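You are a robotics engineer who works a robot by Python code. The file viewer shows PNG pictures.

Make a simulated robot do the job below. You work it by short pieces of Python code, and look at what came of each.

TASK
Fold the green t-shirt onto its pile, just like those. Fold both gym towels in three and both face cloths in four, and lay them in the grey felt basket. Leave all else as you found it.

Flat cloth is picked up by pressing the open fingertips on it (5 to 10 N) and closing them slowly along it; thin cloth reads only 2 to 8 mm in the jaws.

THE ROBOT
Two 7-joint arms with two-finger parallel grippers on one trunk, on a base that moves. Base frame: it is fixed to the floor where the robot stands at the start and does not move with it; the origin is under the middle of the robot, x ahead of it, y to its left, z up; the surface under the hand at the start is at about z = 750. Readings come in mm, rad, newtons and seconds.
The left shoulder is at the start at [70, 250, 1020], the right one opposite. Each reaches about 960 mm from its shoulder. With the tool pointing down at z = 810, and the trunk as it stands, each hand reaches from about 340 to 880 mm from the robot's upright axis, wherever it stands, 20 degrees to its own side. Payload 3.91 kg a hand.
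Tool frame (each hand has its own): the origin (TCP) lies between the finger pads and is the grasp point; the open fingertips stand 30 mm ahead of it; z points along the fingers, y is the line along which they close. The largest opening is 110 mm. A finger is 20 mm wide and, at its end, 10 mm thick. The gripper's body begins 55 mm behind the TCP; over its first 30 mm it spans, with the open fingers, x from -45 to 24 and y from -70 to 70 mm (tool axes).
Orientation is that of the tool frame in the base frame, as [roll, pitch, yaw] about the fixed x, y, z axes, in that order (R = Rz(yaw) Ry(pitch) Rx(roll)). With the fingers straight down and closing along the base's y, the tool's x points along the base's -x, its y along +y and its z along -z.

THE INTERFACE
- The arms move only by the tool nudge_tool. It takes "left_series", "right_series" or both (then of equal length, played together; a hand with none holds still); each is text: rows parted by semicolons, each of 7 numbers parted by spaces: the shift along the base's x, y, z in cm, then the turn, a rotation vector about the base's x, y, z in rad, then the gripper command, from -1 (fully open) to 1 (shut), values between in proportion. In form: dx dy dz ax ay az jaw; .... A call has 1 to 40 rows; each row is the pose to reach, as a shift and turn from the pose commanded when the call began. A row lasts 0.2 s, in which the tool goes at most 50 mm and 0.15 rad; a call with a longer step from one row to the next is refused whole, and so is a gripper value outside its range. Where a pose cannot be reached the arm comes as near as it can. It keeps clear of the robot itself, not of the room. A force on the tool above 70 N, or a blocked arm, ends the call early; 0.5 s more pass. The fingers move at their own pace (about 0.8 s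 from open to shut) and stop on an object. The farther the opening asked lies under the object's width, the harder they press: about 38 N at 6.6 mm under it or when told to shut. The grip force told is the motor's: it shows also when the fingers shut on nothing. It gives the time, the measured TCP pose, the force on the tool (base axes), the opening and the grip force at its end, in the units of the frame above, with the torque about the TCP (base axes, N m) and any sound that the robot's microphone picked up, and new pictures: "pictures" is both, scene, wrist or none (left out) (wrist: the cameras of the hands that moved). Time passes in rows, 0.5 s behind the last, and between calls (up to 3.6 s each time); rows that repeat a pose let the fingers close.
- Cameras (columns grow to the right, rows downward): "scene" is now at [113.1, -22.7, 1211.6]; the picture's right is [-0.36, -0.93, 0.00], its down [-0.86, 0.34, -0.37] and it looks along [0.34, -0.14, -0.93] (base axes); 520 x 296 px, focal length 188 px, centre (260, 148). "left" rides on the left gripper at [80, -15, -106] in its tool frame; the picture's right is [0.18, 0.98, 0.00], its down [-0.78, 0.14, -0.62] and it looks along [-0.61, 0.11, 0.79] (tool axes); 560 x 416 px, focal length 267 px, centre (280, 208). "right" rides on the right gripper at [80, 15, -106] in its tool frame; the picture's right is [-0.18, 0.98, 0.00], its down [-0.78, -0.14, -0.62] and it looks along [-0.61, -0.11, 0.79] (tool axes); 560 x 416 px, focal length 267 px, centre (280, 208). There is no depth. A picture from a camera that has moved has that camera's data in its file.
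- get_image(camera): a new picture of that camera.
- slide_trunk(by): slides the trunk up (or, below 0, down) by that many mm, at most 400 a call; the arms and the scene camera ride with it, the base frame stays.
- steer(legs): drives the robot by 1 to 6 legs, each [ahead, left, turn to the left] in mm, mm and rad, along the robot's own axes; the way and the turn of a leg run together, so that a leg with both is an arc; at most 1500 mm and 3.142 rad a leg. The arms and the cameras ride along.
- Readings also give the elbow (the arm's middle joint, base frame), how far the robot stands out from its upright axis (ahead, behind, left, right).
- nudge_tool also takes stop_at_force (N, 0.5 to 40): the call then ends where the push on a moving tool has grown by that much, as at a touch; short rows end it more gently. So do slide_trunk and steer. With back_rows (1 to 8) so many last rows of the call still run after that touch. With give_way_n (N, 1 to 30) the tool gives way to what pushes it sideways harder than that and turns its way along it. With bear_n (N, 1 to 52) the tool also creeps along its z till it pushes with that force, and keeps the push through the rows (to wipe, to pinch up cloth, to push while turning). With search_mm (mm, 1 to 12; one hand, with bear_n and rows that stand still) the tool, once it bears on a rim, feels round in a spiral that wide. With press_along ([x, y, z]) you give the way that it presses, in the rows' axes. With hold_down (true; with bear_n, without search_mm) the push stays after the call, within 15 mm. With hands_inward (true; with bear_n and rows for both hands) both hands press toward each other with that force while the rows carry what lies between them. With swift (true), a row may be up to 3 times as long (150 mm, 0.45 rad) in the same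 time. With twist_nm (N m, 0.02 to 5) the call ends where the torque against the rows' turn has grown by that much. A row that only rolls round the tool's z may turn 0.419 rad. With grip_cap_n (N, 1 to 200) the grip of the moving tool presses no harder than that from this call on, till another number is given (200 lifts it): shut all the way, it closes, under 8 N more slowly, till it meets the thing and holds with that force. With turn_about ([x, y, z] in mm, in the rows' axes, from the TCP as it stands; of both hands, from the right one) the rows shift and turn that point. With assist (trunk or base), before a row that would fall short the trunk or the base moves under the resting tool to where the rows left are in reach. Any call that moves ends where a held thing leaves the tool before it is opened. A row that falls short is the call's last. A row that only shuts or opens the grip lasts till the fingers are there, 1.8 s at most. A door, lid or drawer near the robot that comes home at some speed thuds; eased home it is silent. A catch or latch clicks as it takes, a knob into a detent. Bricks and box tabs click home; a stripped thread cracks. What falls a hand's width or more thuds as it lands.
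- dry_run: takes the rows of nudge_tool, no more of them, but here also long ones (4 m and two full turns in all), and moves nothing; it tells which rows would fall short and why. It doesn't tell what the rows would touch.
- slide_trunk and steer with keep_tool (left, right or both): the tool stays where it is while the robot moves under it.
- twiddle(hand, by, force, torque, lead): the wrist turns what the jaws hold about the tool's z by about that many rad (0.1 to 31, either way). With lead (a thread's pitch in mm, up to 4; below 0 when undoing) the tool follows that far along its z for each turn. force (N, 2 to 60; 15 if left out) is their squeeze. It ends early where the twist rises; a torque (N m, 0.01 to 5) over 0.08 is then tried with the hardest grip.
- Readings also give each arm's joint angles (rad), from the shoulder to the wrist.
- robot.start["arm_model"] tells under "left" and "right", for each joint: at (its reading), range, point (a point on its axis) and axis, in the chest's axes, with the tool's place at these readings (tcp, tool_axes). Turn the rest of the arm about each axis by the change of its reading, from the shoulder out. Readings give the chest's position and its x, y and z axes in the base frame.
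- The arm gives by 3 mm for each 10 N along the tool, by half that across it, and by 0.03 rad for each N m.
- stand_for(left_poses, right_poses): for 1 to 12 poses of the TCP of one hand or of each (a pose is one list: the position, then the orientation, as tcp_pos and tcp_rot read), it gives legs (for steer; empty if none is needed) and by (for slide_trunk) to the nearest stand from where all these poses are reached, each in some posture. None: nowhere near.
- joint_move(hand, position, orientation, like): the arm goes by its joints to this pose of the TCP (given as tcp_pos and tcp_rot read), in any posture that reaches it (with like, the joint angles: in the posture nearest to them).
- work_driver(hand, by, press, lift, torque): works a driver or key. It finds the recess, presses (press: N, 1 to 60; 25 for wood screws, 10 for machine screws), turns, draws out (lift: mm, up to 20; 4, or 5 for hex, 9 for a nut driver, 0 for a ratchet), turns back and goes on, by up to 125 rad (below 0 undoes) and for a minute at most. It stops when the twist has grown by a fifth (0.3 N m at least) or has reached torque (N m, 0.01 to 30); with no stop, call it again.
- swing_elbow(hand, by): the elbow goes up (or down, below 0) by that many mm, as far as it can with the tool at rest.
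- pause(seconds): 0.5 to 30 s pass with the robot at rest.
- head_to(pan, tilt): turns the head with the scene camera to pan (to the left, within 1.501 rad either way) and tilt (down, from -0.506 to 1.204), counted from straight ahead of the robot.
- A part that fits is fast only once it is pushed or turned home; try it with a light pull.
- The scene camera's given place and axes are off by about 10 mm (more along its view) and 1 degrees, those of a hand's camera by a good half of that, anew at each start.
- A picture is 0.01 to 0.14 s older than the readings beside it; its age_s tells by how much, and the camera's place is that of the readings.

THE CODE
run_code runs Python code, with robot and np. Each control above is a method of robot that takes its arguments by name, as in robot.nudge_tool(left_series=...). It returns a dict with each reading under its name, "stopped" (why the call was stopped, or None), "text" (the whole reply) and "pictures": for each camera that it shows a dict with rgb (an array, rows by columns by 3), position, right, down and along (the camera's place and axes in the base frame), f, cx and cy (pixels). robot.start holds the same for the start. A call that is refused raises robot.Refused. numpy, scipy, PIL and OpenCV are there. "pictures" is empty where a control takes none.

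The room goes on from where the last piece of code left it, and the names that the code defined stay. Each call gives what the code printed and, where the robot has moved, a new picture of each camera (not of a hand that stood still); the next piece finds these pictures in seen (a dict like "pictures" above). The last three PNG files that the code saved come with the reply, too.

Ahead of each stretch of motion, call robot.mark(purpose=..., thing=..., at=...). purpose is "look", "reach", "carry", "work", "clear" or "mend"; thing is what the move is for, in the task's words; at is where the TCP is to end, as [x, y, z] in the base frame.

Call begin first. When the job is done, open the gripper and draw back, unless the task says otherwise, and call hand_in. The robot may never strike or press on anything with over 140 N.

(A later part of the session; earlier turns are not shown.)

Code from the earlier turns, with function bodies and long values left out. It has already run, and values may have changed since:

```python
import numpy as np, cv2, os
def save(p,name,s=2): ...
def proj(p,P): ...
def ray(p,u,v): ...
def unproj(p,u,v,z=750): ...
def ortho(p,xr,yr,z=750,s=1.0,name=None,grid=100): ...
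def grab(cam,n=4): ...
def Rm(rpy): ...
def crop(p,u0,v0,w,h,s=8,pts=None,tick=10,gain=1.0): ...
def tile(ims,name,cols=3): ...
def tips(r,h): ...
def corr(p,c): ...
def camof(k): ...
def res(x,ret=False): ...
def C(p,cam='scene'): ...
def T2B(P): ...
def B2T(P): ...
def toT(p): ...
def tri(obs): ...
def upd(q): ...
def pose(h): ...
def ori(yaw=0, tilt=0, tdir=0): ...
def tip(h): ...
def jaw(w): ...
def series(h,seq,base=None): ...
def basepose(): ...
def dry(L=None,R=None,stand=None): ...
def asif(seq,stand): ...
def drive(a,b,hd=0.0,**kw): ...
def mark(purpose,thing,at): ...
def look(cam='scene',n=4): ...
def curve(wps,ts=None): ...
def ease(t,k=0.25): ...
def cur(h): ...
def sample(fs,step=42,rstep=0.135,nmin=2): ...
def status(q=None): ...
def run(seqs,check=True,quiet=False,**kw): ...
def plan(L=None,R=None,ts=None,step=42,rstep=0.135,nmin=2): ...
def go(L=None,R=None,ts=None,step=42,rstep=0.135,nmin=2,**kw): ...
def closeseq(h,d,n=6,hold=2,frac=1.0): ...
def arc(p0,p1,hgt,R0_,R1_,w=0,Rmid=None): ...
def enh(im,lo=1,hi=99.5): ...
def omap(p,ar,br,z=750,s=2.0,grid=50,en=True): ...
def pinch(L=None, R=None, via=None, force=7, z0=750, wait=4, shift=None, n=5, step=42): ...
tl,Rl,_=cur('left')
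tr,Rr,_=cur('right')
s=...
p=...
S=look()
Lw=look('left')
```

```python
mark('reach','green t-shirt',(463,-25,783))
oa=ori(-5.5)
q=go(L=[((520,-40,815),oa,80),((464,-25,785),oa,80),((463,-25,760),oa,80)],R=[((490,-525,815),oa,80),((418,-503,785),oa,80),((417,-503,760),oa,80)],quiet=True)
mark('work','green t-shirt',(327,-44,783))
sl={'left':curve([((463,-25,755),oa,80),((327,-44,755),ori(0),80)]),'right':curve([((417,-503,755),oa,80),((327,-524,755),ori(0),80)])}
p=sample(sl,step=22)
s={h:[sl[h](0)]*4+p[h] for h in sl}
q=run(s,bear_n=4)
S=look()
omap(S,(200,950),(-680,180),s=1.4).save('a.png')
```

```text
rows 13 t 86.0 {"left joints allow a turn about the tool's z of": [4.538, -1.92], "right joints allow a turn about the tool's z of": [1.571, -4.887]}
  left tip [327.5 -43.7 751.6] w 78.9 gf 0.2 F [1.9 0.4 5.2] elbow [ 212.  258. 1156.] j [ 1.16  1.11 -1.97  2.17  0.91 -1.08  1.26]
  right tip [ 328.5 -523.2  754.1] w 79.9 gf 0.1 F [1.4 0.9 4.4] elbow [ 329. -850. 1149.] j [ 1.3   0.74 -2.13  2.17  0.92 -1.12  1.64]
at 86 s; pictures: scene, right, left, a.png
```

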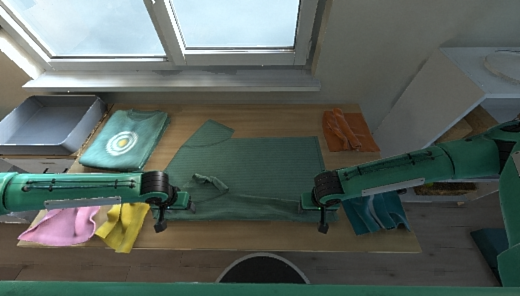

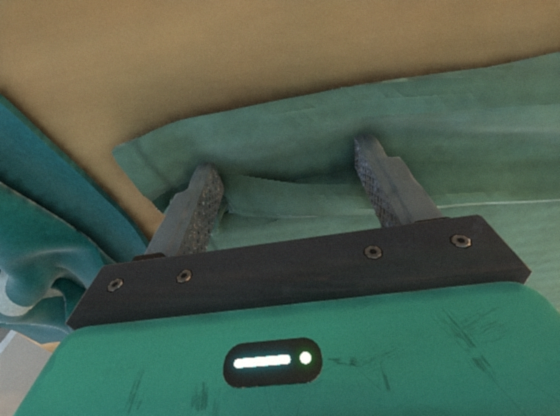

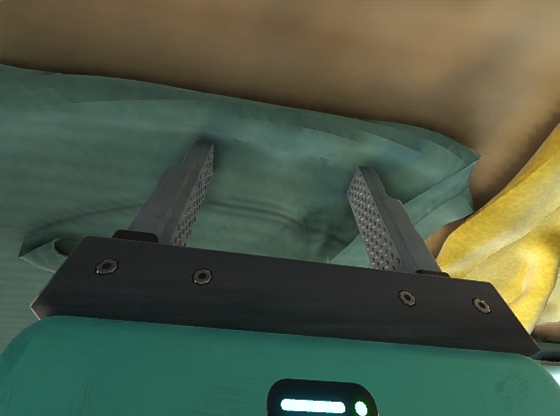

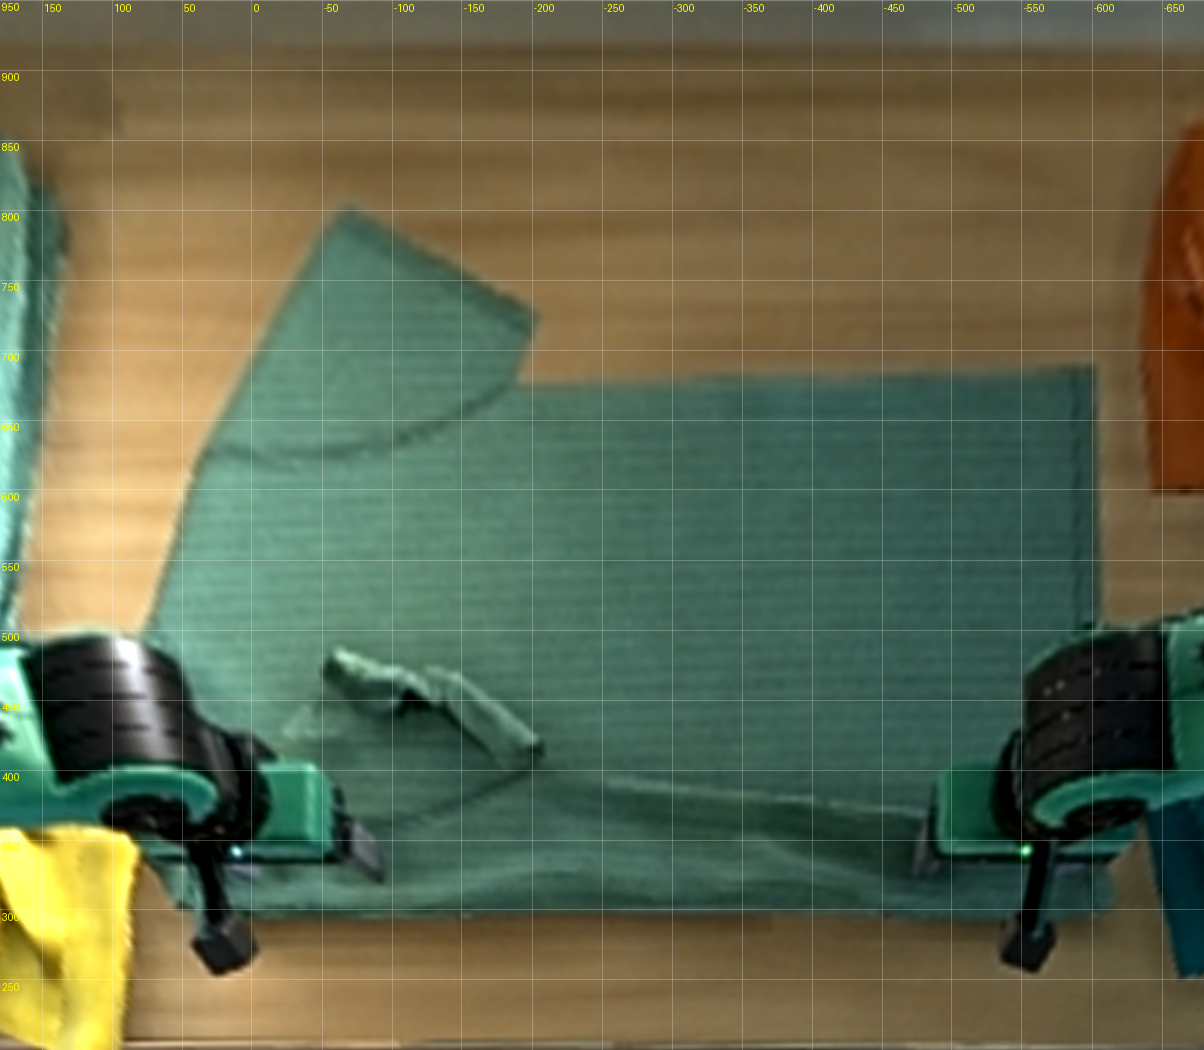

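```python
oL=ori(-90); oR=ori(90)
print(dry([((773,-72,790),oL,34),((773,-72,750),oL,34),((577,-72,900),ori(-90,20,0),0),((400,-72,772),ori(-90,38,0),0)],
          [((665,-590,790),oR,32),((665,-590,750),oR,32),((580,-590,810),ori(90,20,0),0),((515,-590,768),ori(90,38,0),0)])['text'])
mark('reach','green t-shirt',(773,-72,780))
q=pinch(L=(773,-72,oL,34),R=(665,-590,oR,32),via={'left':[((345,-46,790),ori(-5),70),((560,-60,835),ori(-50),45)],'right':[((340,-526,790),ori(5),70),((500,-560,825),ori(50),45)]},shift={'left':(-1,0,0),'right':(-1,0,0)})
```

```text
left hand would fall short: row 2 (row 2: the arm is stretched; short by 38.0 mm and 0.0 rad; another posture of the arm reaches the last pose; with assist the robot looks for a place from which the rows are in reach)
NOT RUN: left hand would fall short: row 19, 20, 21 (row 19: joint 4 at its end (1 is at the shoulder); short by 12.0 mm and 0.0 rad; the last pose is in reach with the trunk moved by -50.0 mm; with assist the robot looks for a place from which the rows are in reach)
Traceback (most recent call last):
  File "code35", line 6, in <module>
    q=pinch(L=(773,-72,oL,34),R=(665,-590,oR,32),via={'left':[((345,-46,790),ori(-5),70),((560,-60,835),ori(-50),45)],'right':[((340,-526,790),ori(5),70),((500,-560,825),ori(50),45)]},shift={'left':(-1,0,0),'right':(-1,0,0)})
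  File "code29", line 9, in pinch
    q=run(plan(wp.get('left'),wp.get('right'),step=step),quiet=True)
  File "code12", line 29, in run
    if 'every row is in reach' not in t: print('NOT RUN:',t); raise RuntimeError('reach')
                                                              ^^^^^^^^^^^^^^^^^^^^^^^^^^^
RuntimeError: reach
at 86 s; pictures: scene
```

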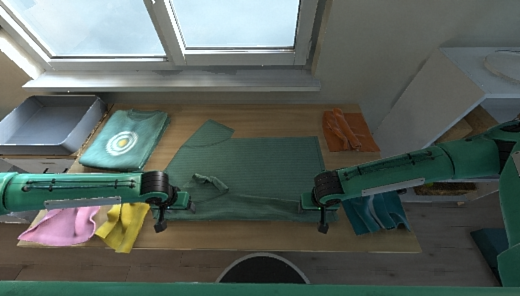

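```python
bp=basepose()
for dz in(-90,-120):
  print(dz,dry([((773,-72,790),oL,34),((773,-72,750),oL,34),((577,-72,900),ori(-90,20,0),0),((395,-72,772),ori(-90,38,0),0)],
          [((665,-590,790),oR,32),((665,-590,750),oR,32),((580,-590,810),ori(90,20,0),0),((515,-590,768),ori(90,38,0),0)],(*bp,dz))['text'])
p=plan(L=[((345,-46,790),ori(-5),70),((560,-60,875),ori(-50),45),((768,-72,905),oL,34)],R=[((340,-526,790),ori(5),70),((500,-560,870),ori(50),45),((663,-590,905),oR,32)])
print(dry(p['left'],p['right'])['text'])
```

```text
-90 every row is in reach
-120 every row is in reach
every row is in reach
at 86 s; pictures: scene
```

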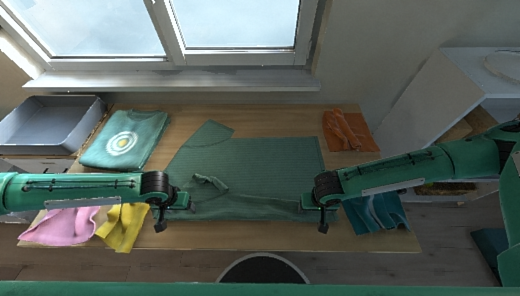

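```python
mark('reach','green t-shirt',(773,-72,780))
q=run(p,quiet=True)
q=upd(robot.slide_trunk(by=-105)); status()
Lw=look('left'); Rw=look('right')
tile([omap(Lw,(660,880),(-200,40),s=3),omap(Rw,(560,780),(-700,-460),s=3)],'a.png',2)
```

```text
left tip [766.2 -72.1 799.1] w 35.0 gf 0.1 F [-0.2  0.3  0.1] elbow [ 415.   33. 1096.] j [ 1.48  0.36 -1.74  0.72  1.66 -1.36 -1.21]
  right tip [ 661.8 -591.6  798.7] w 32.0 gf 0.0 F [-0.2  0.1  0. ] elbow [ 378. -799. 1149.] j [ 1.63  0.6  -1.99  1.33  1.72 -1.21 -0.87]
at 92 s; pictures: scene, right, left, a.png
```

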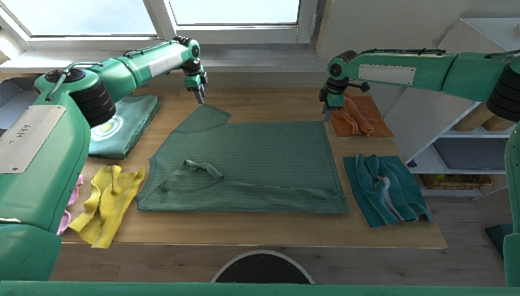

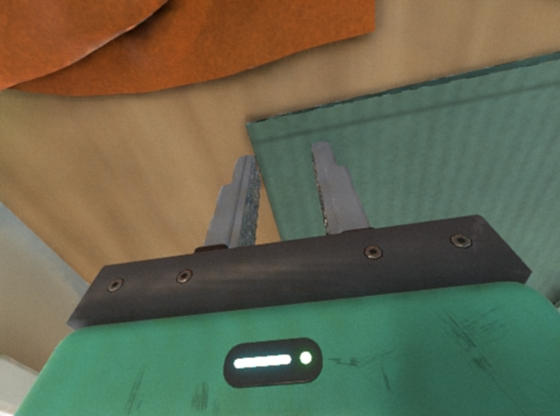

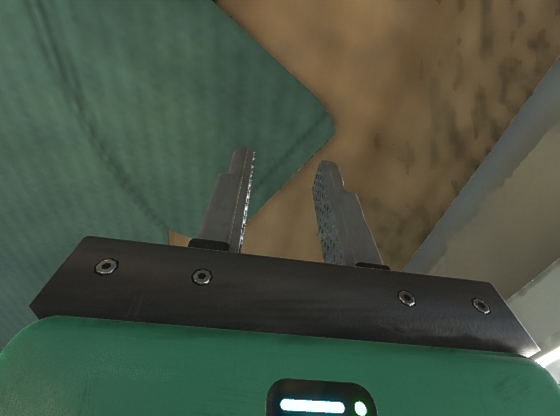

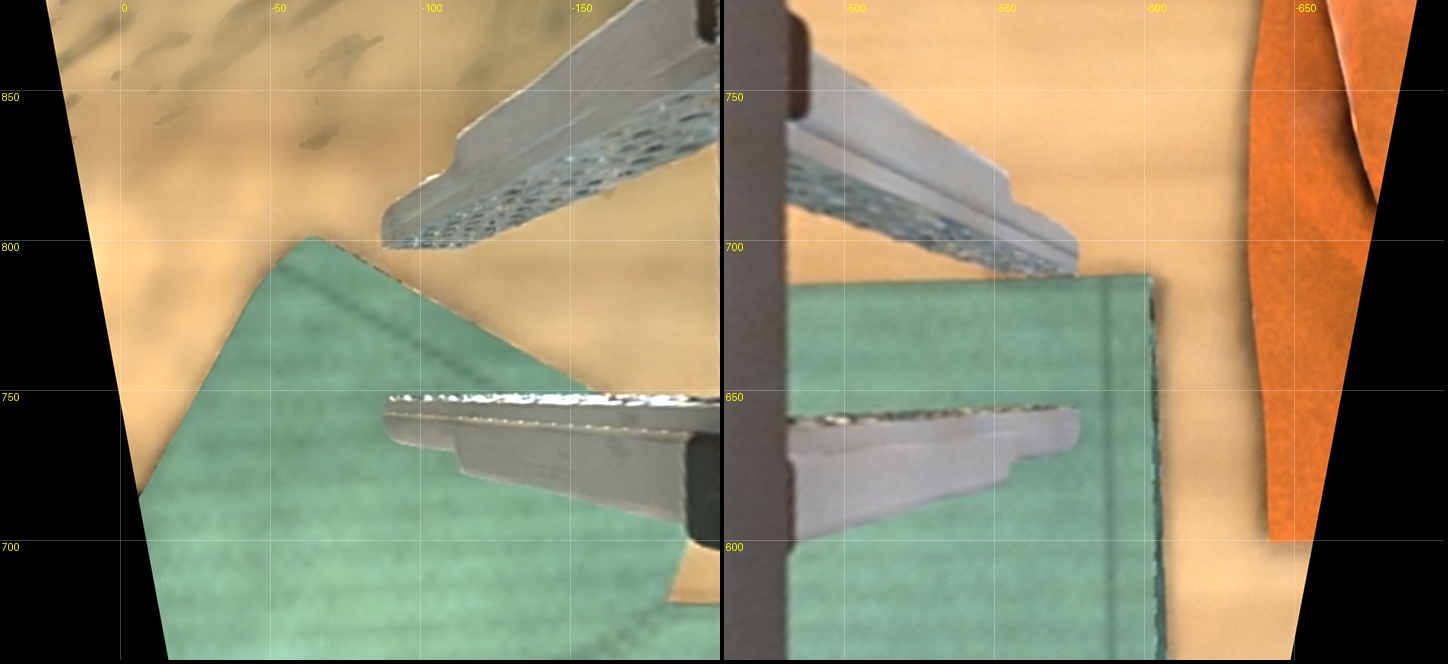

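```python
q=pinch(L=(775,-65,oL,32),R=(666,-590,oR,30),shift={'left':(-1,0,0),'right':(-1,0,0)},n=4)
```

```text
rows 11 t 95.6 {'left_mean force': [1.31, 0.57, 6.79], 'right_mean force': [1.23, 0.98, 7.29], "left joints allow a turn about the tool's z of": [1.745, -4.189], "right joints allow a turn about the tool's z of": [3.84, -2.094]}
  left tip [760.3 -64.5 749. ] w 3.1 gf 38.1 F [1.1 0.6 6.7] elbow [ 409.   34. 1066.] j [ 1.4   0.37 -1.72  0.69  1.63 -1.3  -1.24]
  right tip [ 653.8 -589.   750.4] w 0.0 gf 2.5 F [ 1.1 -0.4  5.8] elbow [ 380. -798. 1121.] j [ 1.55  0.59 -1.99  1.32  1.66 -1.15 -0.85]
at 96 s; pictures: scene, right, left
```

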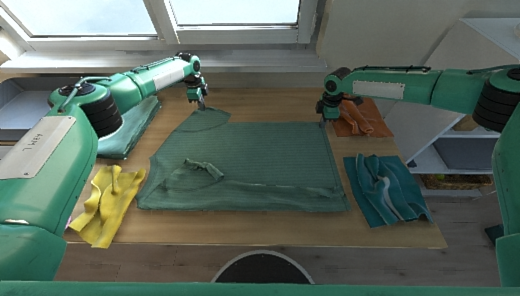

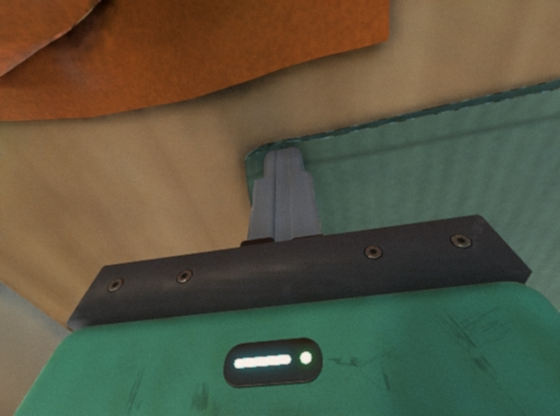

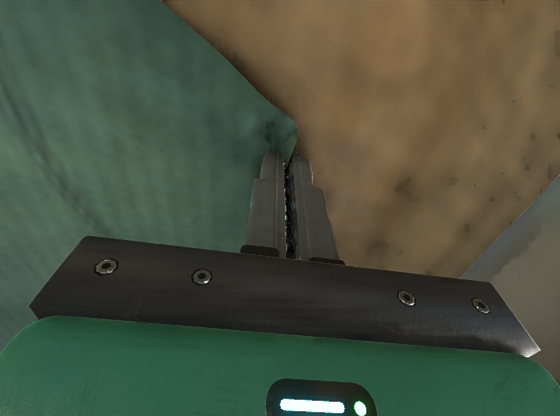

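```python
mark('mend','green t-shirt',(648,-590,790))
q=go(R=[((653,-590,762),oR,10),((648,-590,772),oR,48)],nmin=3)
Rw=look('right'); omap(Rw,(560,780),(-700,-460),s=3).save('a.png')
```

```text
rows 3 t 96.7 {"right joints allow a turn about the tool's z of": [3.84, -2.094]}
  left tip [760.4 -64.5 749. ] w 3.1 gf 38.0 F [0.9 0.8 6.1] elbow [ 409.   34. 1066.] j [ 1.4   0.37 -1.72  0.7   1.63 -1.3  -1.24]
  right tip [ 646.3 -591.   769. ] w 47.9 gf 0.1 F [-0.1  0.4  0.3] elbow [ 375. -807. 1131.] j [ 1.58  0.61 -1.97  1.37  1.66 -1.18 -0.84]
at 97 s; pictures: scene, right, a.png
```

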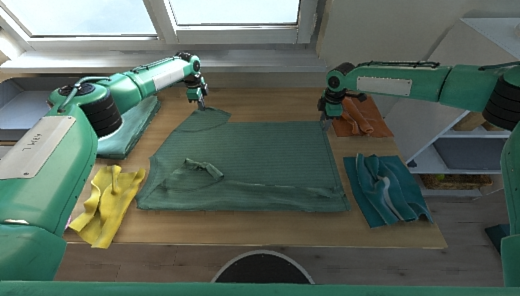

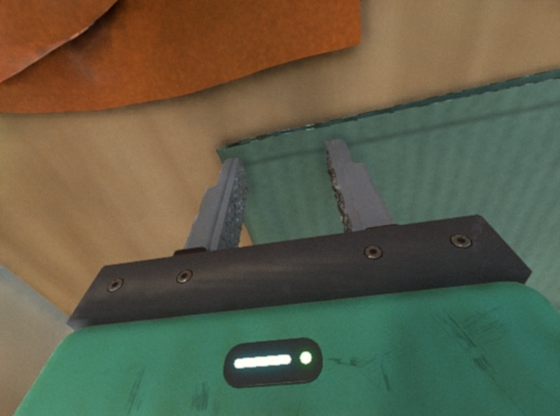

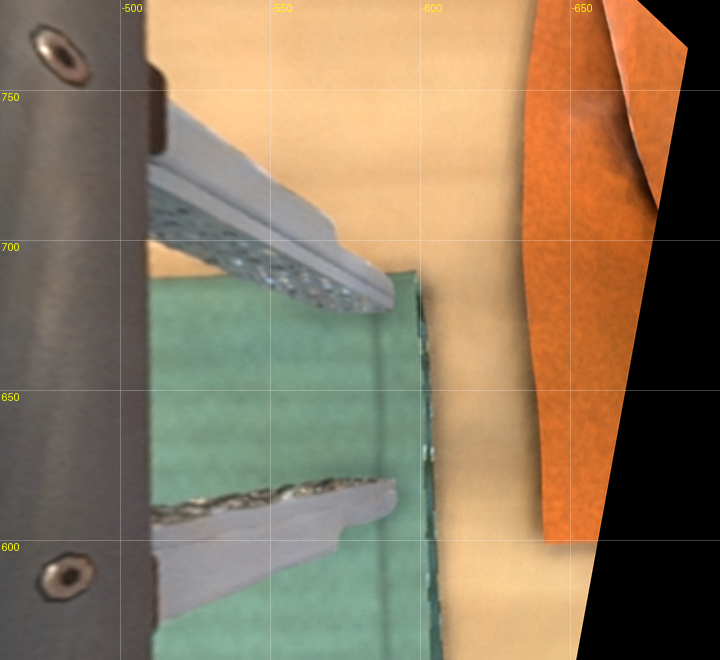

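```python
def pinch_here(G,force=8,z0=750,wait=4,shift=None,n=5):
    shift=shift or {}; s={}
    for h,(a,b,Rr,w) in G.items():
        zz=z0[h] if isinstance(z0,dict) else z0
        low=10*abs(Rr[2,0])+(w/2+10)*abs(Rr[2,1]); t=np.array([a,b,zz+low]); d=np.asarray(shift.get(h,(0,0,0)),float)
        ws=[w-(w-14)*i/(n-1) for i in range(1,n)]+[0,0,0]
        s[h]=[(t-Rr[:,2]*9,Rr,w),(t-Rr[:,2]*4,Rr,w)]+[(t-Rr[:,2],Rr,w)]*wait+[(t-Rr[:,2]+d*(w-max(wi,3))/2,Rr,wi) for wi in ws]
    return run(s,bear_n=force)
q=pinch_here({'right':(659,-590,oR,46)},force=9,shift={'right':(-.6,0,0)},n=6)
```

```text
rows 14 t 99.8 {'left_mean force': [-1.24, -0.21, 6.48], 'right_mean force': [1.76, 1.0, 8.35], "right joints allow a turn about the tool's z of": [3.84, -2.094]}
  left tip [759.3 -64.7 748.9] w 3.1 gf 38.2 F [-1.1  0.1  6.4] elbow [ 409.   34. 1066.] j [ 1.4   0.36 -1.72  0.69  1.63 -1.3  -1.24]
  right tip [ 647.8 -589.4  750.1] w 3.7 gf 7.6 F [1.  1.4 9.3] elbow [ 377. -802. 1117.] j [ 1.54  0.6  -1.96  1.34  1.64 -1.16 -0.84]
at 100 s; pictures: scene, right
```

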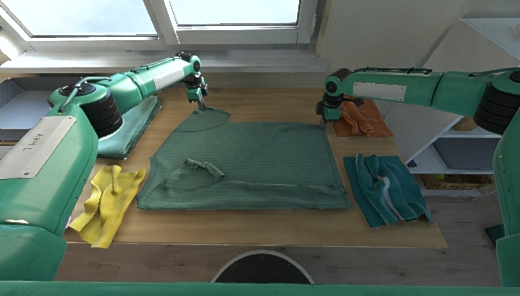

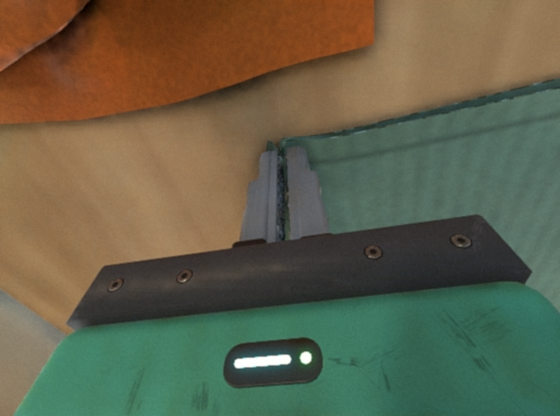

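```python
S=look(); omap(S,(250,850),(-680,180),s=1.2).save('b.png')
mark('work','green t-shirt',(395,-65,797))
fs={'left':arc(tip('left'),(412,-65,778),135,pose('left')[1],ori(-90,38,0)),
    'right':arc(tip('right'),(530,-591,770),45,pose('right')[1],ori(90,38,0))}
q=run(sample(fs,step=38,rstep=0.1))
S=look(); Lw=look('left'); Rw=look('right')
omap(S,(250,850),(-680,180),s=1.6).save('a.png')
```

```text
rows 18 t 104.0 {"left joints allow a turn about the tool's z of": [3.316, -3.142], "right joints allow a turn about the tool's z of": [4.712, -3.491]}
  left tip [411.8 -64.4 774.4] w 3.1 gf 37.9 F [ 0.8 -1.2  0.3] elbow [ 194.  272. 1079.] j [ 1.28  1.18 -1.98  2.44  0.26 -1.21  0.06]
  right tip [ 528.2 -591.4  765.2] w 3.7 gf 7.3 F [-0.1  0.1 -0.4] elbow [ 284. -905. 1107.] j [ 1.5   0.95 -2.08  2.14  0.46 -1.05  0.08]
at 104 s; pictures: scene, right, left, b.png, a.png
```

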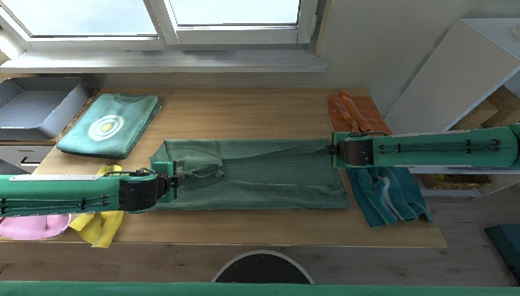

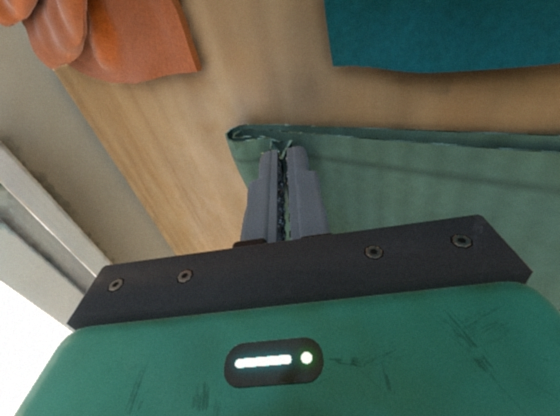

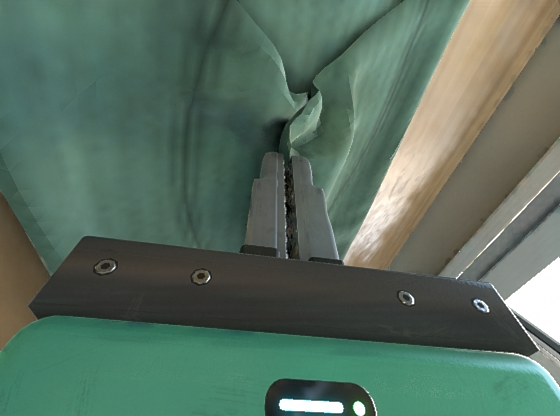

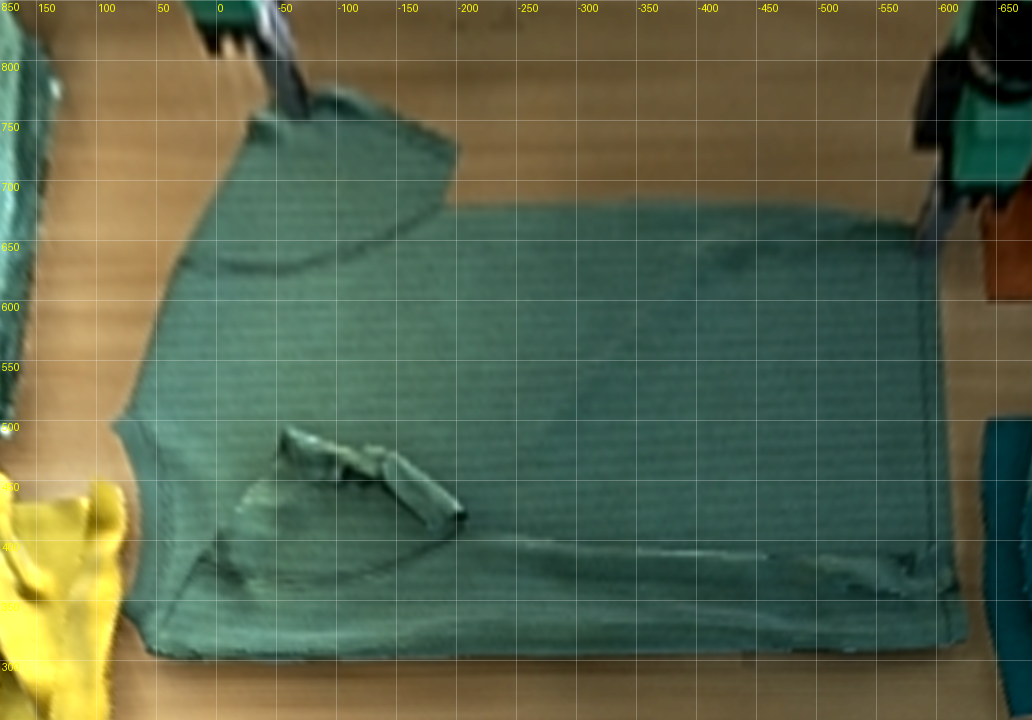

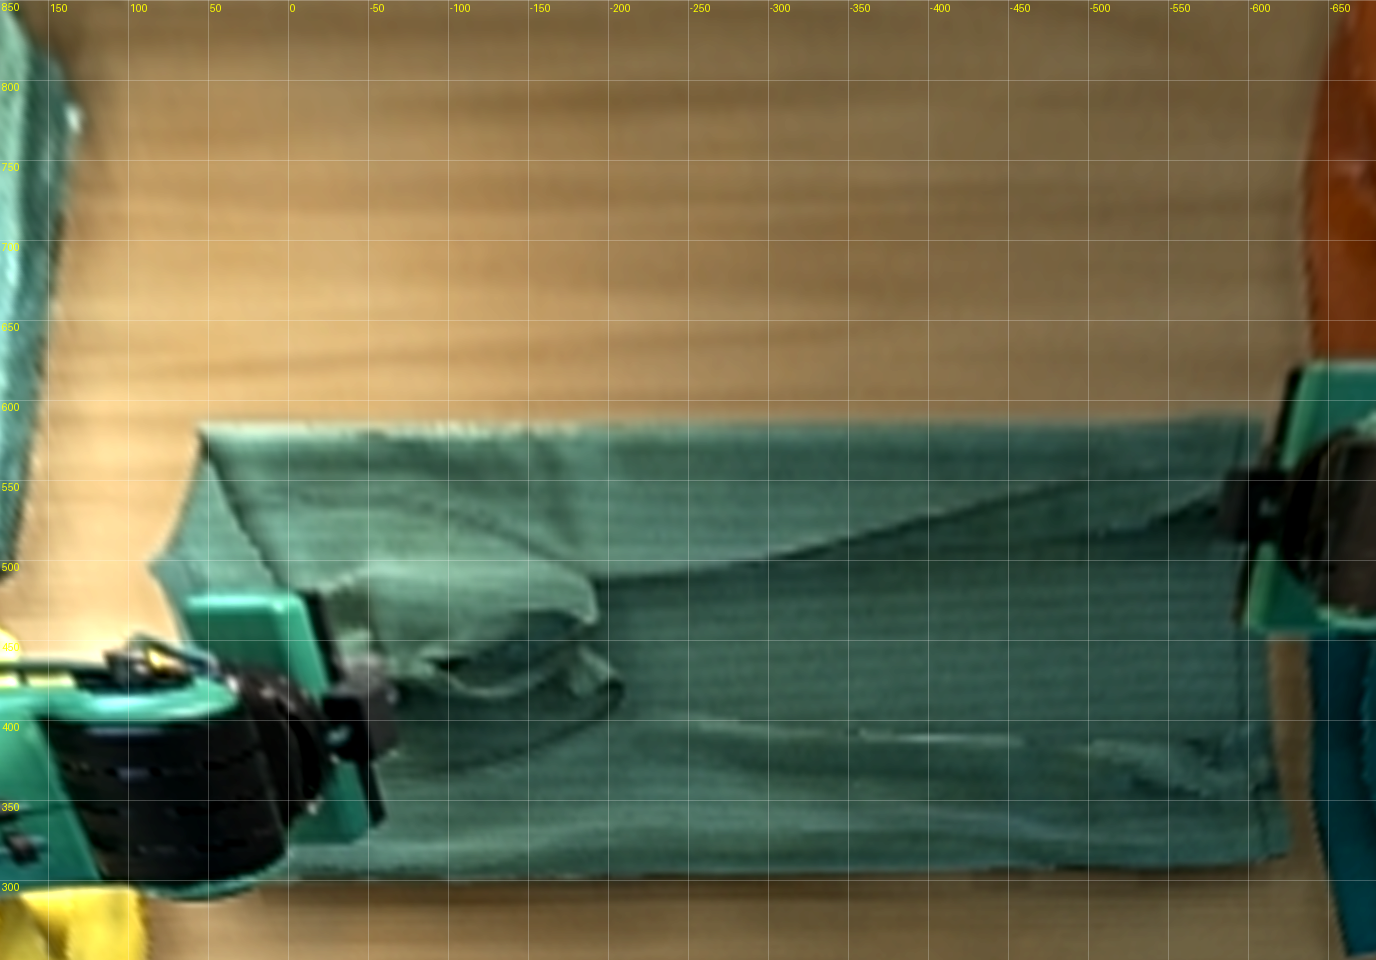

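```python
mark('clear','green t-shirt',(380,-65,860))
s={'left':[((404,-65,773),ori(-90,35,0),0),((398,-65,773),ori(-90,32,0),12),((394,-65,774),ori(-90,30,0),26),((390,-65,774),ori(-90,26,0),36)],
   'right':[((526,-591,766),ori(90,38,0),0),((525,-591,767),ori(90,37,0),12),((523,-591,769),ori(90,35,0),26),((519,-591,770),ori(90,31,0),36)]}
p=sample({'left':curve([s['left'][-1],((365,-65,768),ori(-90,10,0),36),((330,-65,768),ori(-90,0,0),36),((320,-62,800),ori(-85,0,0),36),((345,-50,850),ori(-65,0,0),44)]),
          'right':curve([s['right'][-1],((495,-591,760),ori(90,10,0),36),((455,-591,757),ori(90,0,0),36),((440,-591,790),ori(85,0,0),36),((440,-580,850),ori(65,0,0),44)])},step=30,rstep=0.11)
q=run({h:s[h]+p[h] for h in s})
S=look(); Lw=look('left'); Rw=look('right')
omap(S,(250,850),(-680,180),s=1.6).save('a.png')
```

```text
rows 18 t 109.5 {"left joints allow a turn about the tool's z of": [2.967, -2.967], "right joints allow a turn about the tool's z of": [2.967, -2.967]}
  left tip [345.8 -50.3 849.5] w 41.8 gf 0.0 F [-0.1 -0.4  0.3] elbow [ 185.  281. 1132.] j [ 1.58  1.24 -1.81  2.4   1.4  -1.41  0.04]
  right tip [ 440.3 -579.4  850.1] w 45.2 gf 0.1 F [-0.3  0.4 -0.2] elbow [ 288. -900. 1180.] j [ 1.78  0.93 -2.01  2.14  1.52 -1.28  0.06]
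at 109 s; pictures: scene, right, left, a.png
```

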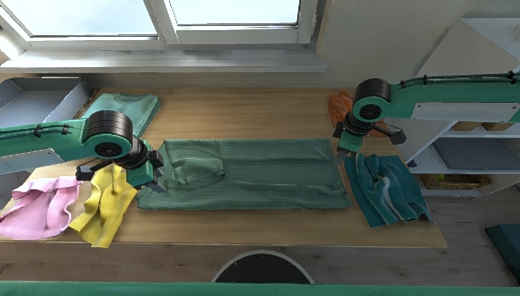

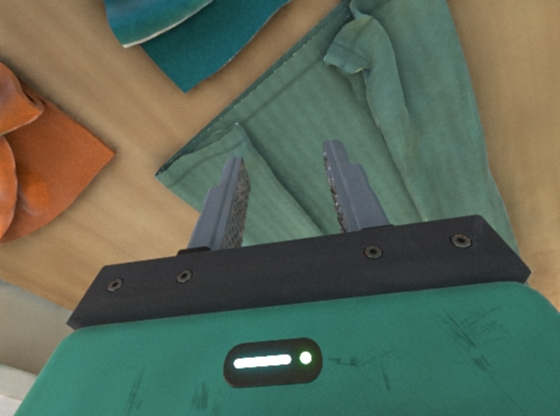

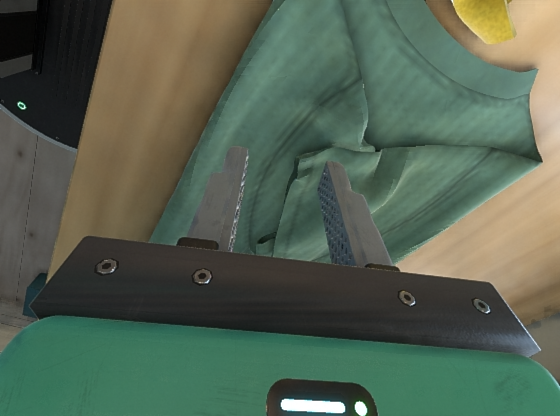

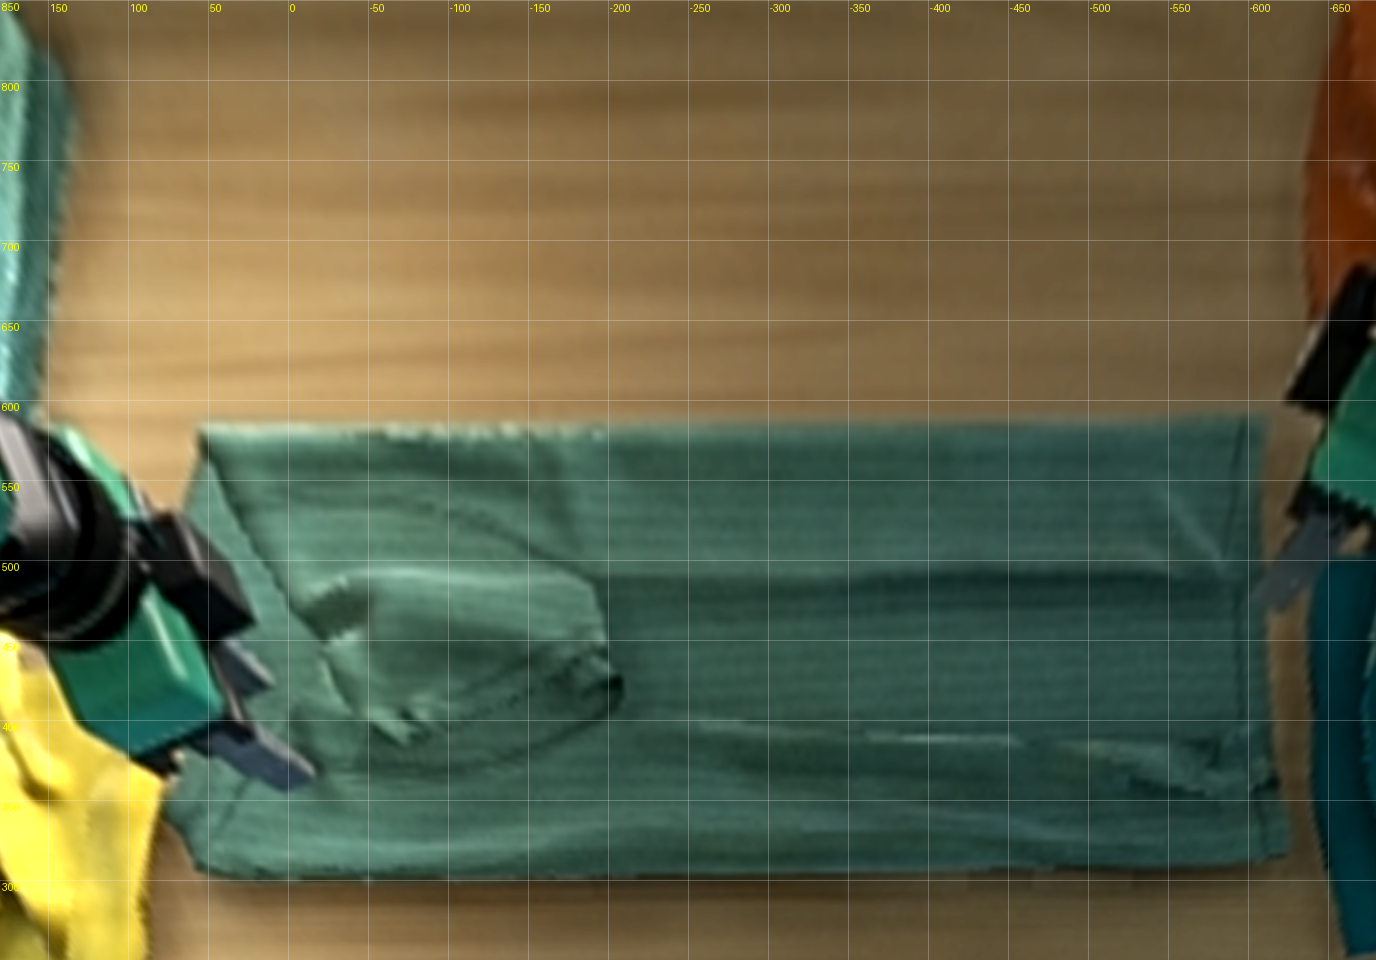

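```python
Lh=[((555,-582,800),ori(0),48),((555,-582,750),ori(0),48),((555,-480,930),ori(0,8,-90),0),((555,-280,1000),ori(0,18,-90),0),((555,-80,920),ori(0,28,-90),0),((555,2,775),ori(0,35,-90),0),((555,70,765),ori(0),40),((555,25,752),ori(0),40),((555,0,1150),ori(0),0)]
Rh=[((t[0]-220,t[1]-6,t[2]),R_,w) for t,R_,w in Lh]
for stand in[(-32,-342,0,0),(-32,-250,0,0),(-32,-200,-0.35,0),(-32,-120,-0.5,0),(-32,-200,-0.5,60),(-60,-150,-0.3,0),(0,-100,-0.6,0),(0,-200,-0.6,0)]:
    print(stand,dry(Lh,Rh,stand)['text'])
omap(Rw,(280,620),(-680,-440),z=755,s=2.6).save('a.png'); omap(Lw,(280,620),(-140,110),z=757,s=2.6).save('b.png')
```

```text
(-32, -342, 0, 0) right hand would fall short: row 5, 6, 7, 8, 9 (row 5: joint 2, 6 at its end (1 is at the shoulder); short by 60.0 mm and 0.052 rad; no clear posture reaches the last pose from here; it does with the base 0.0 mm ahead and 100.0 to the left; it does with the tool turned by [0.227, 0.471, 0.0] rad about the base axes; with assist the robot looks for a place from which the rows are in reach)
(-32, -250, 0, 0) left hand would fall short: row 1, 2, 3 (row 1: joint 2 at its end (1 is at the shoulder); short by 71.0 mm and 0.122 rad; another posture of the arm reaches the last pose; with assist the robot looks for a place from which the rows are in reach)
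right hand would fall short: row 6, 7 (row 6: joint 2, 6 at its end (1 is at the shoulder); short by 124.0 mm and 0.105 rad; another posture of the arm reaches the last pose; with assist the robot looks for a place from which the rows are in reach)
(-32, -200, -0.35, 0) right hand would fall short: row 5, 6, 7, 8, 9 (row 5: joint 2, 6 at its end (1 is at the shoulder); short by 56.0 mm and 0.052 rad; no clear posture reaches the last pose from here; it does with the base 0.0 mm ahead and 100.0 to the left; it does with the tool turned by [0.209, 0.175, 0.0] rad about the base axes; with assist the robot looks for a place from which the rows are in reach)
(-32, -120, -0.5, 0) left hand would fall short: row 1, 2 (row 1: joint 2 at its end (1 is at the shoulder); short by 4.0 mm and 0.017 rad; another posture of the arm reaches the last pose; with assist the robot looks for a place from which the rows are in reach)
right hand would fall short: row 5, 6, 7, 8, 9 (row 5: joint 2, 6 at its end (1 is at the shoulder); short by 33.0 mm and 0.035 rad; no clear posture reaches the last pose from here; it does with the base 71.0 mm ahead and 71.0 to the left; it does with the tool turned by [-0.017, 0.262, 0.0] rad about the base axes; with assist the robot looks for a place from which the rows are in reach)
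(-32, -200, -0.5, 60) right hand would fall short: row 5, 6, 7, 8, 9 (row 5: joint 2, 6 at its end (1 is at the shoulder); short by 107.0 mm and 0.087 rad; no clear posture reaches the last pose from here; it does with the base -141.0 mm ahead and 141.0 to the left; it does with the tool turned by [0.349, 0.384, 0.0] rad about the base axes; with assist the robot looks for a place from which the rows are in reach)
(-60, -150, -0.3, 0) left hand would fall short: row 1, 2, 3 (row 1: joint 2 at its end (1 is at the shoulder); short by 56.0 mm and 0.122 rad; another posture of the arm reaches the last pose; with assist the robot looks for a place from which the rows are in reach)
right hand would fall short: row 6, 7 (row 6: joint 2, 6 at its end (1 is at the shoulder); short by 154.0 mm and 0.105 rad; another posture of the arm reaches the last pose; with assist the robot looks for a place from which the rows are in reach)
(0, -100, -0.6, 0) right hand would fall short: row 5, 6, 7, 8, 9 (row 5: joint 2, 6 at its end (1 is at the shoulder); short by 44.0 mm and 0.035 rad; no clear posture reaches the last pose from here; it does with the base 0.0 mm ahead and 100.0 to the left; it does with the tool turned by [-0.035, 0.262, 0.0] rad about the base axes; with assist the robot looks for a place from which the rows are in reach)
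(0, -200, -0.6, 0) right hand would fall short: row 5, 6, 7, 8, 9 (row 5: the arm would meet the robot's body; short by 153.0 mm and 0.122 rad; no clear posture reaches the last pose from here; it does with the base -141.0 mm ahead and 141.0 to the left; with assist the robot looks for a place from which the rows are in reach)
at 109 s; pictures: scene, a.png, b.png
```

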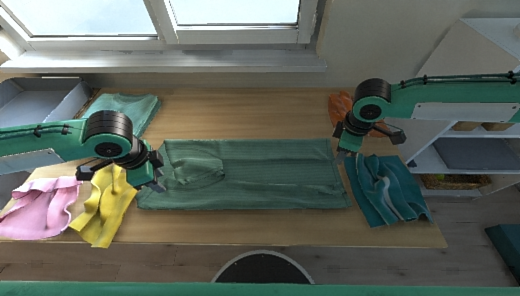

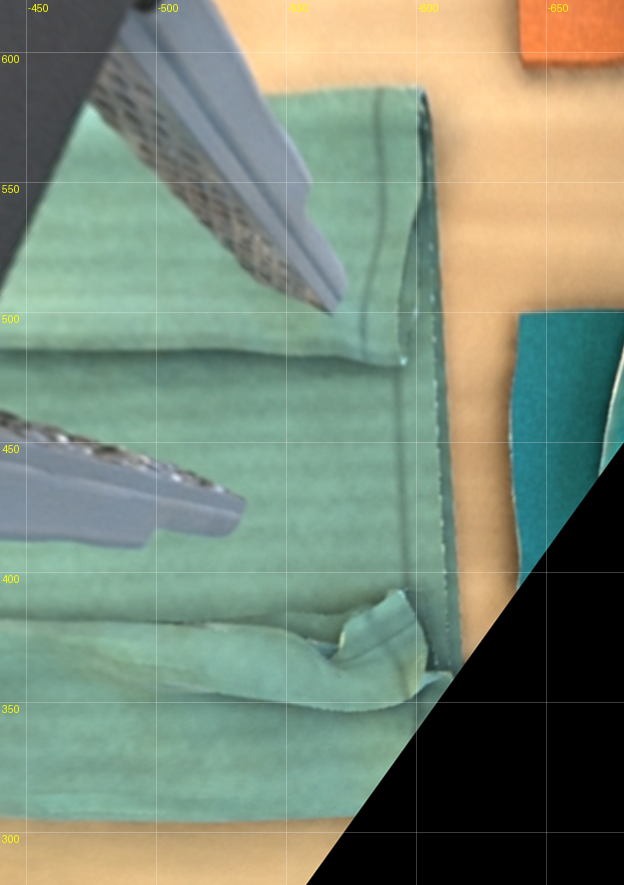

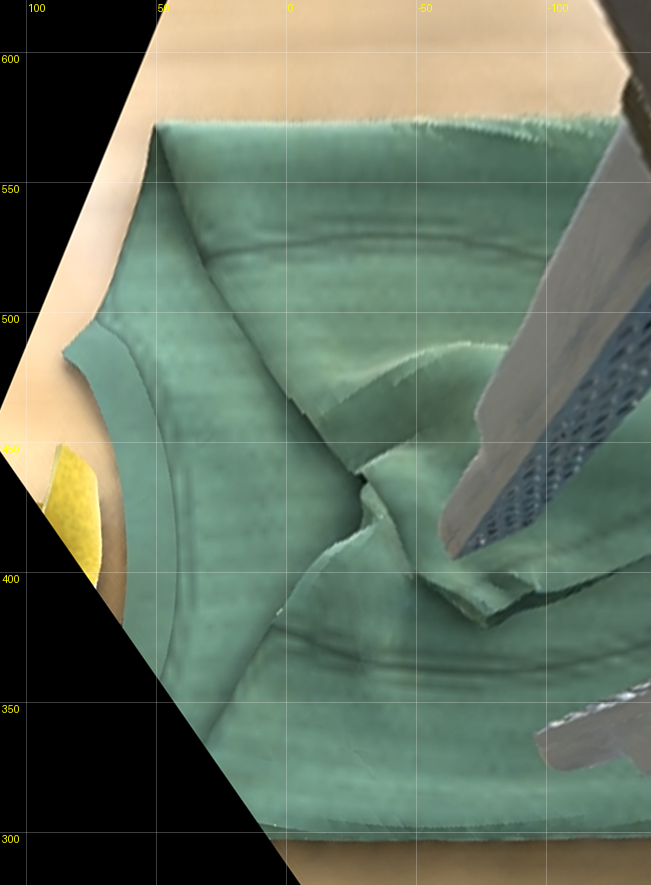

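```python
mark('reach','green t-shirt',(556,-571,780))
oL=ori(-2); oR=ori(0)
wpL=[((450,-300,860),ori(-30),50),((550,-560,810),oL,50),((556,-571,780),oL,50),((556,-571,764),oL,50)]
wpR=[((390,-585,845),ori(35),50),((332,-587,810),oR,50),((329,-587,780),oR,50),((329,-587,764),oR,50)]
q=go(L=wpL,R=wpR,ts=[0,.42,.84,.94,1])
Lw=look('left'); Rw=look('right')
tile([omap(Lw,(450,650),(-680,-480),z=754,s=3),omap(Rw,(240,440),(-680,-480),z=754,s=3)],'a.png',2)
```

```text
rows 27 t 115.9 {"left joints allow a turn about the tool's z of": [4.014, -1.745], "right joints allow a turn about the tool's z of": [1.571, -4.538]}
  left tip [ 555.5 -571.2  764.3] w 47.9 gf 0.2 F [-0.1 -0.1  0.2] elbow [ 400. -241. 1061.] j [ 1.38 -0.34 -1.74  0.83  1.5  -1.38  1.16]
  right tip [ 328.9 -587.9  763.7] w 47.9 gf 0.0 F [-0.2  0.3  0.2] elbow [ 261. -924. 1125.] j [ 1.57  1.02 -2.11  2.38  1.15 -1.2   1.44]
at 116 s; pictures: scene, right, left, a.png
```

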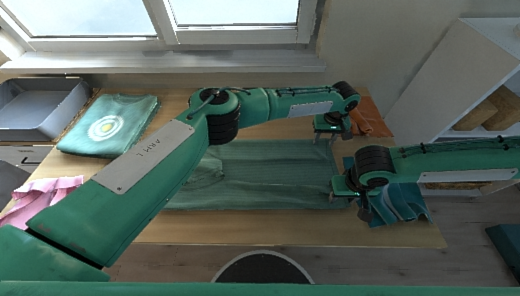

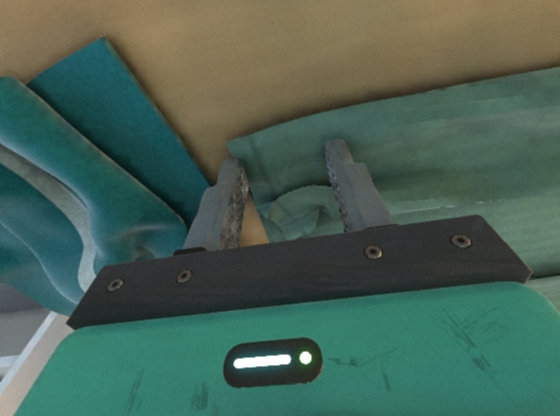

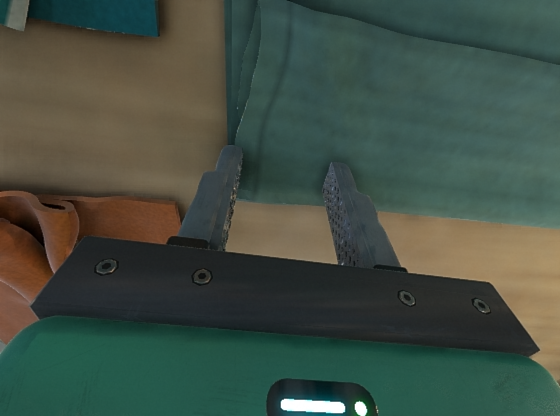

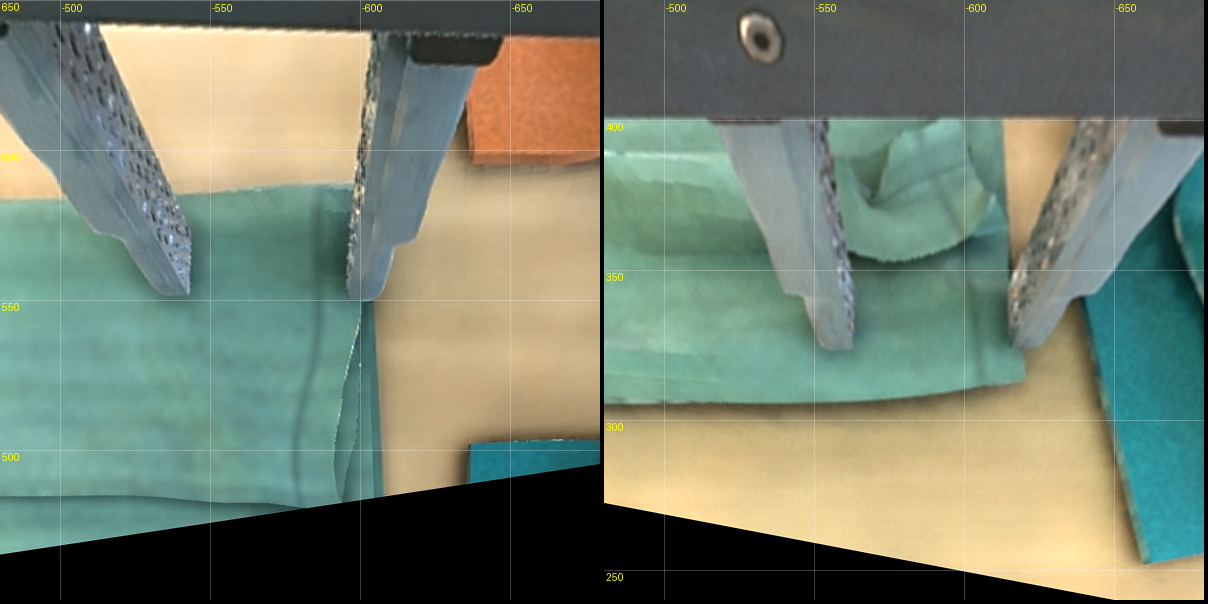

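```python
mark('work','green t-shirt',(558,-552,781))
q=pinch_here({'left':(558,-568,oL,48),'right':(331,-584,oR,48)},force=9,z0=751,shift={'left':(0,.8,0),'right':(0,.8,0)},n=6)
```

```text
rows 14 t 118.9 {'left_mean force': [1.14, -2.53, 8.58], 'right_mean force': [0.57, -2.38, 8.93], "left joints allow a turn about the tool's z of": [4.014, -1.745], "right joints allow a turn about the tool's z of": [1.571, -4.538]}
  left tip [ 557.8 -551.2  751.5] w 7.8 gf 15.4 F [ 0.3 -2.9  8.5] elbow [ 407. -217. 1052.] j [ 1.36 -0.27 -1.74  0.91  1.47 -1.35  1.17]
  right tip [ 331.2 -566.   752.8] w 5.1 gf 5.9 F [-0.2 -2.4  8.8] elbow [ 287. -903. 1115.] j [ 1.52  0.94 -2.09  2.35  1.14 -1.21  1.5 ]
at 119 s; pictures: scene, right, left
```

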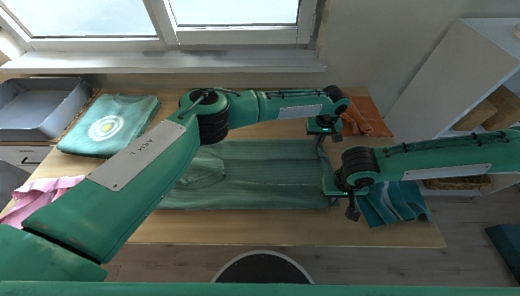

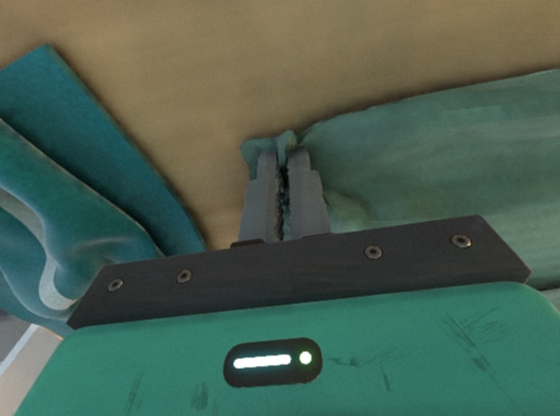

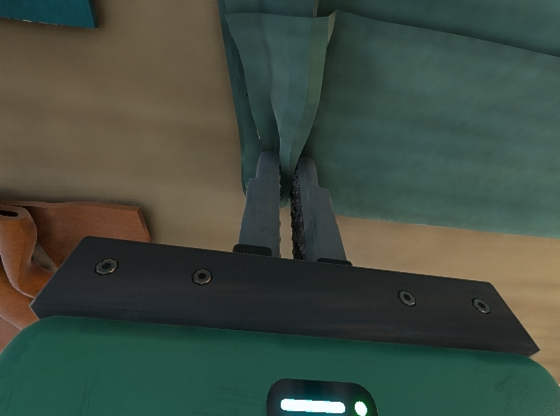

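```python
mark('work','green t-shirt',(556,-125,985))
q=go(L=[((557,-535,815),ori(-2,3,-90),0),((556,-485,900),ori(-2,9,-90),0),((555,-415,955),ori(-2,15,-90),0)],
     R=[((331,-550,815),ori(0,3,-90),0),((329,-498,900),ori(0,9,-90),0),((327,-425,955),ori(0,15,-90),0)],step=38,grip_cap_n=35)
S=look(); save(S,'a.png',3)
```

```text
rows 10 t 122.0 {"left joints allow a turn about the tool's z of": [4.189, -1.745], "right joints allow a turn about the tool's z of": [1.222, -4.887]}
  left tip [ 555.8 -413.2  949.9] w 7.5 gf 14.8 F [-0.6 -0.3 -0.1] elbow [ 428.  -10. 1132.] j [ 1.56  0.26 -1.48  1.54  1.63 -1.42  1.25]
  right tip [ 326.7 -425.1  951.3] w 3.1 gf 38.1 F [-0.1  0.   0. ] elbow [ 399. -722. 1246.] j [ 1.88  0.38 -1.75  2.27  1.81 -1.59  1.84]
at 122 s; pictures: scene, right, left, a.png
```

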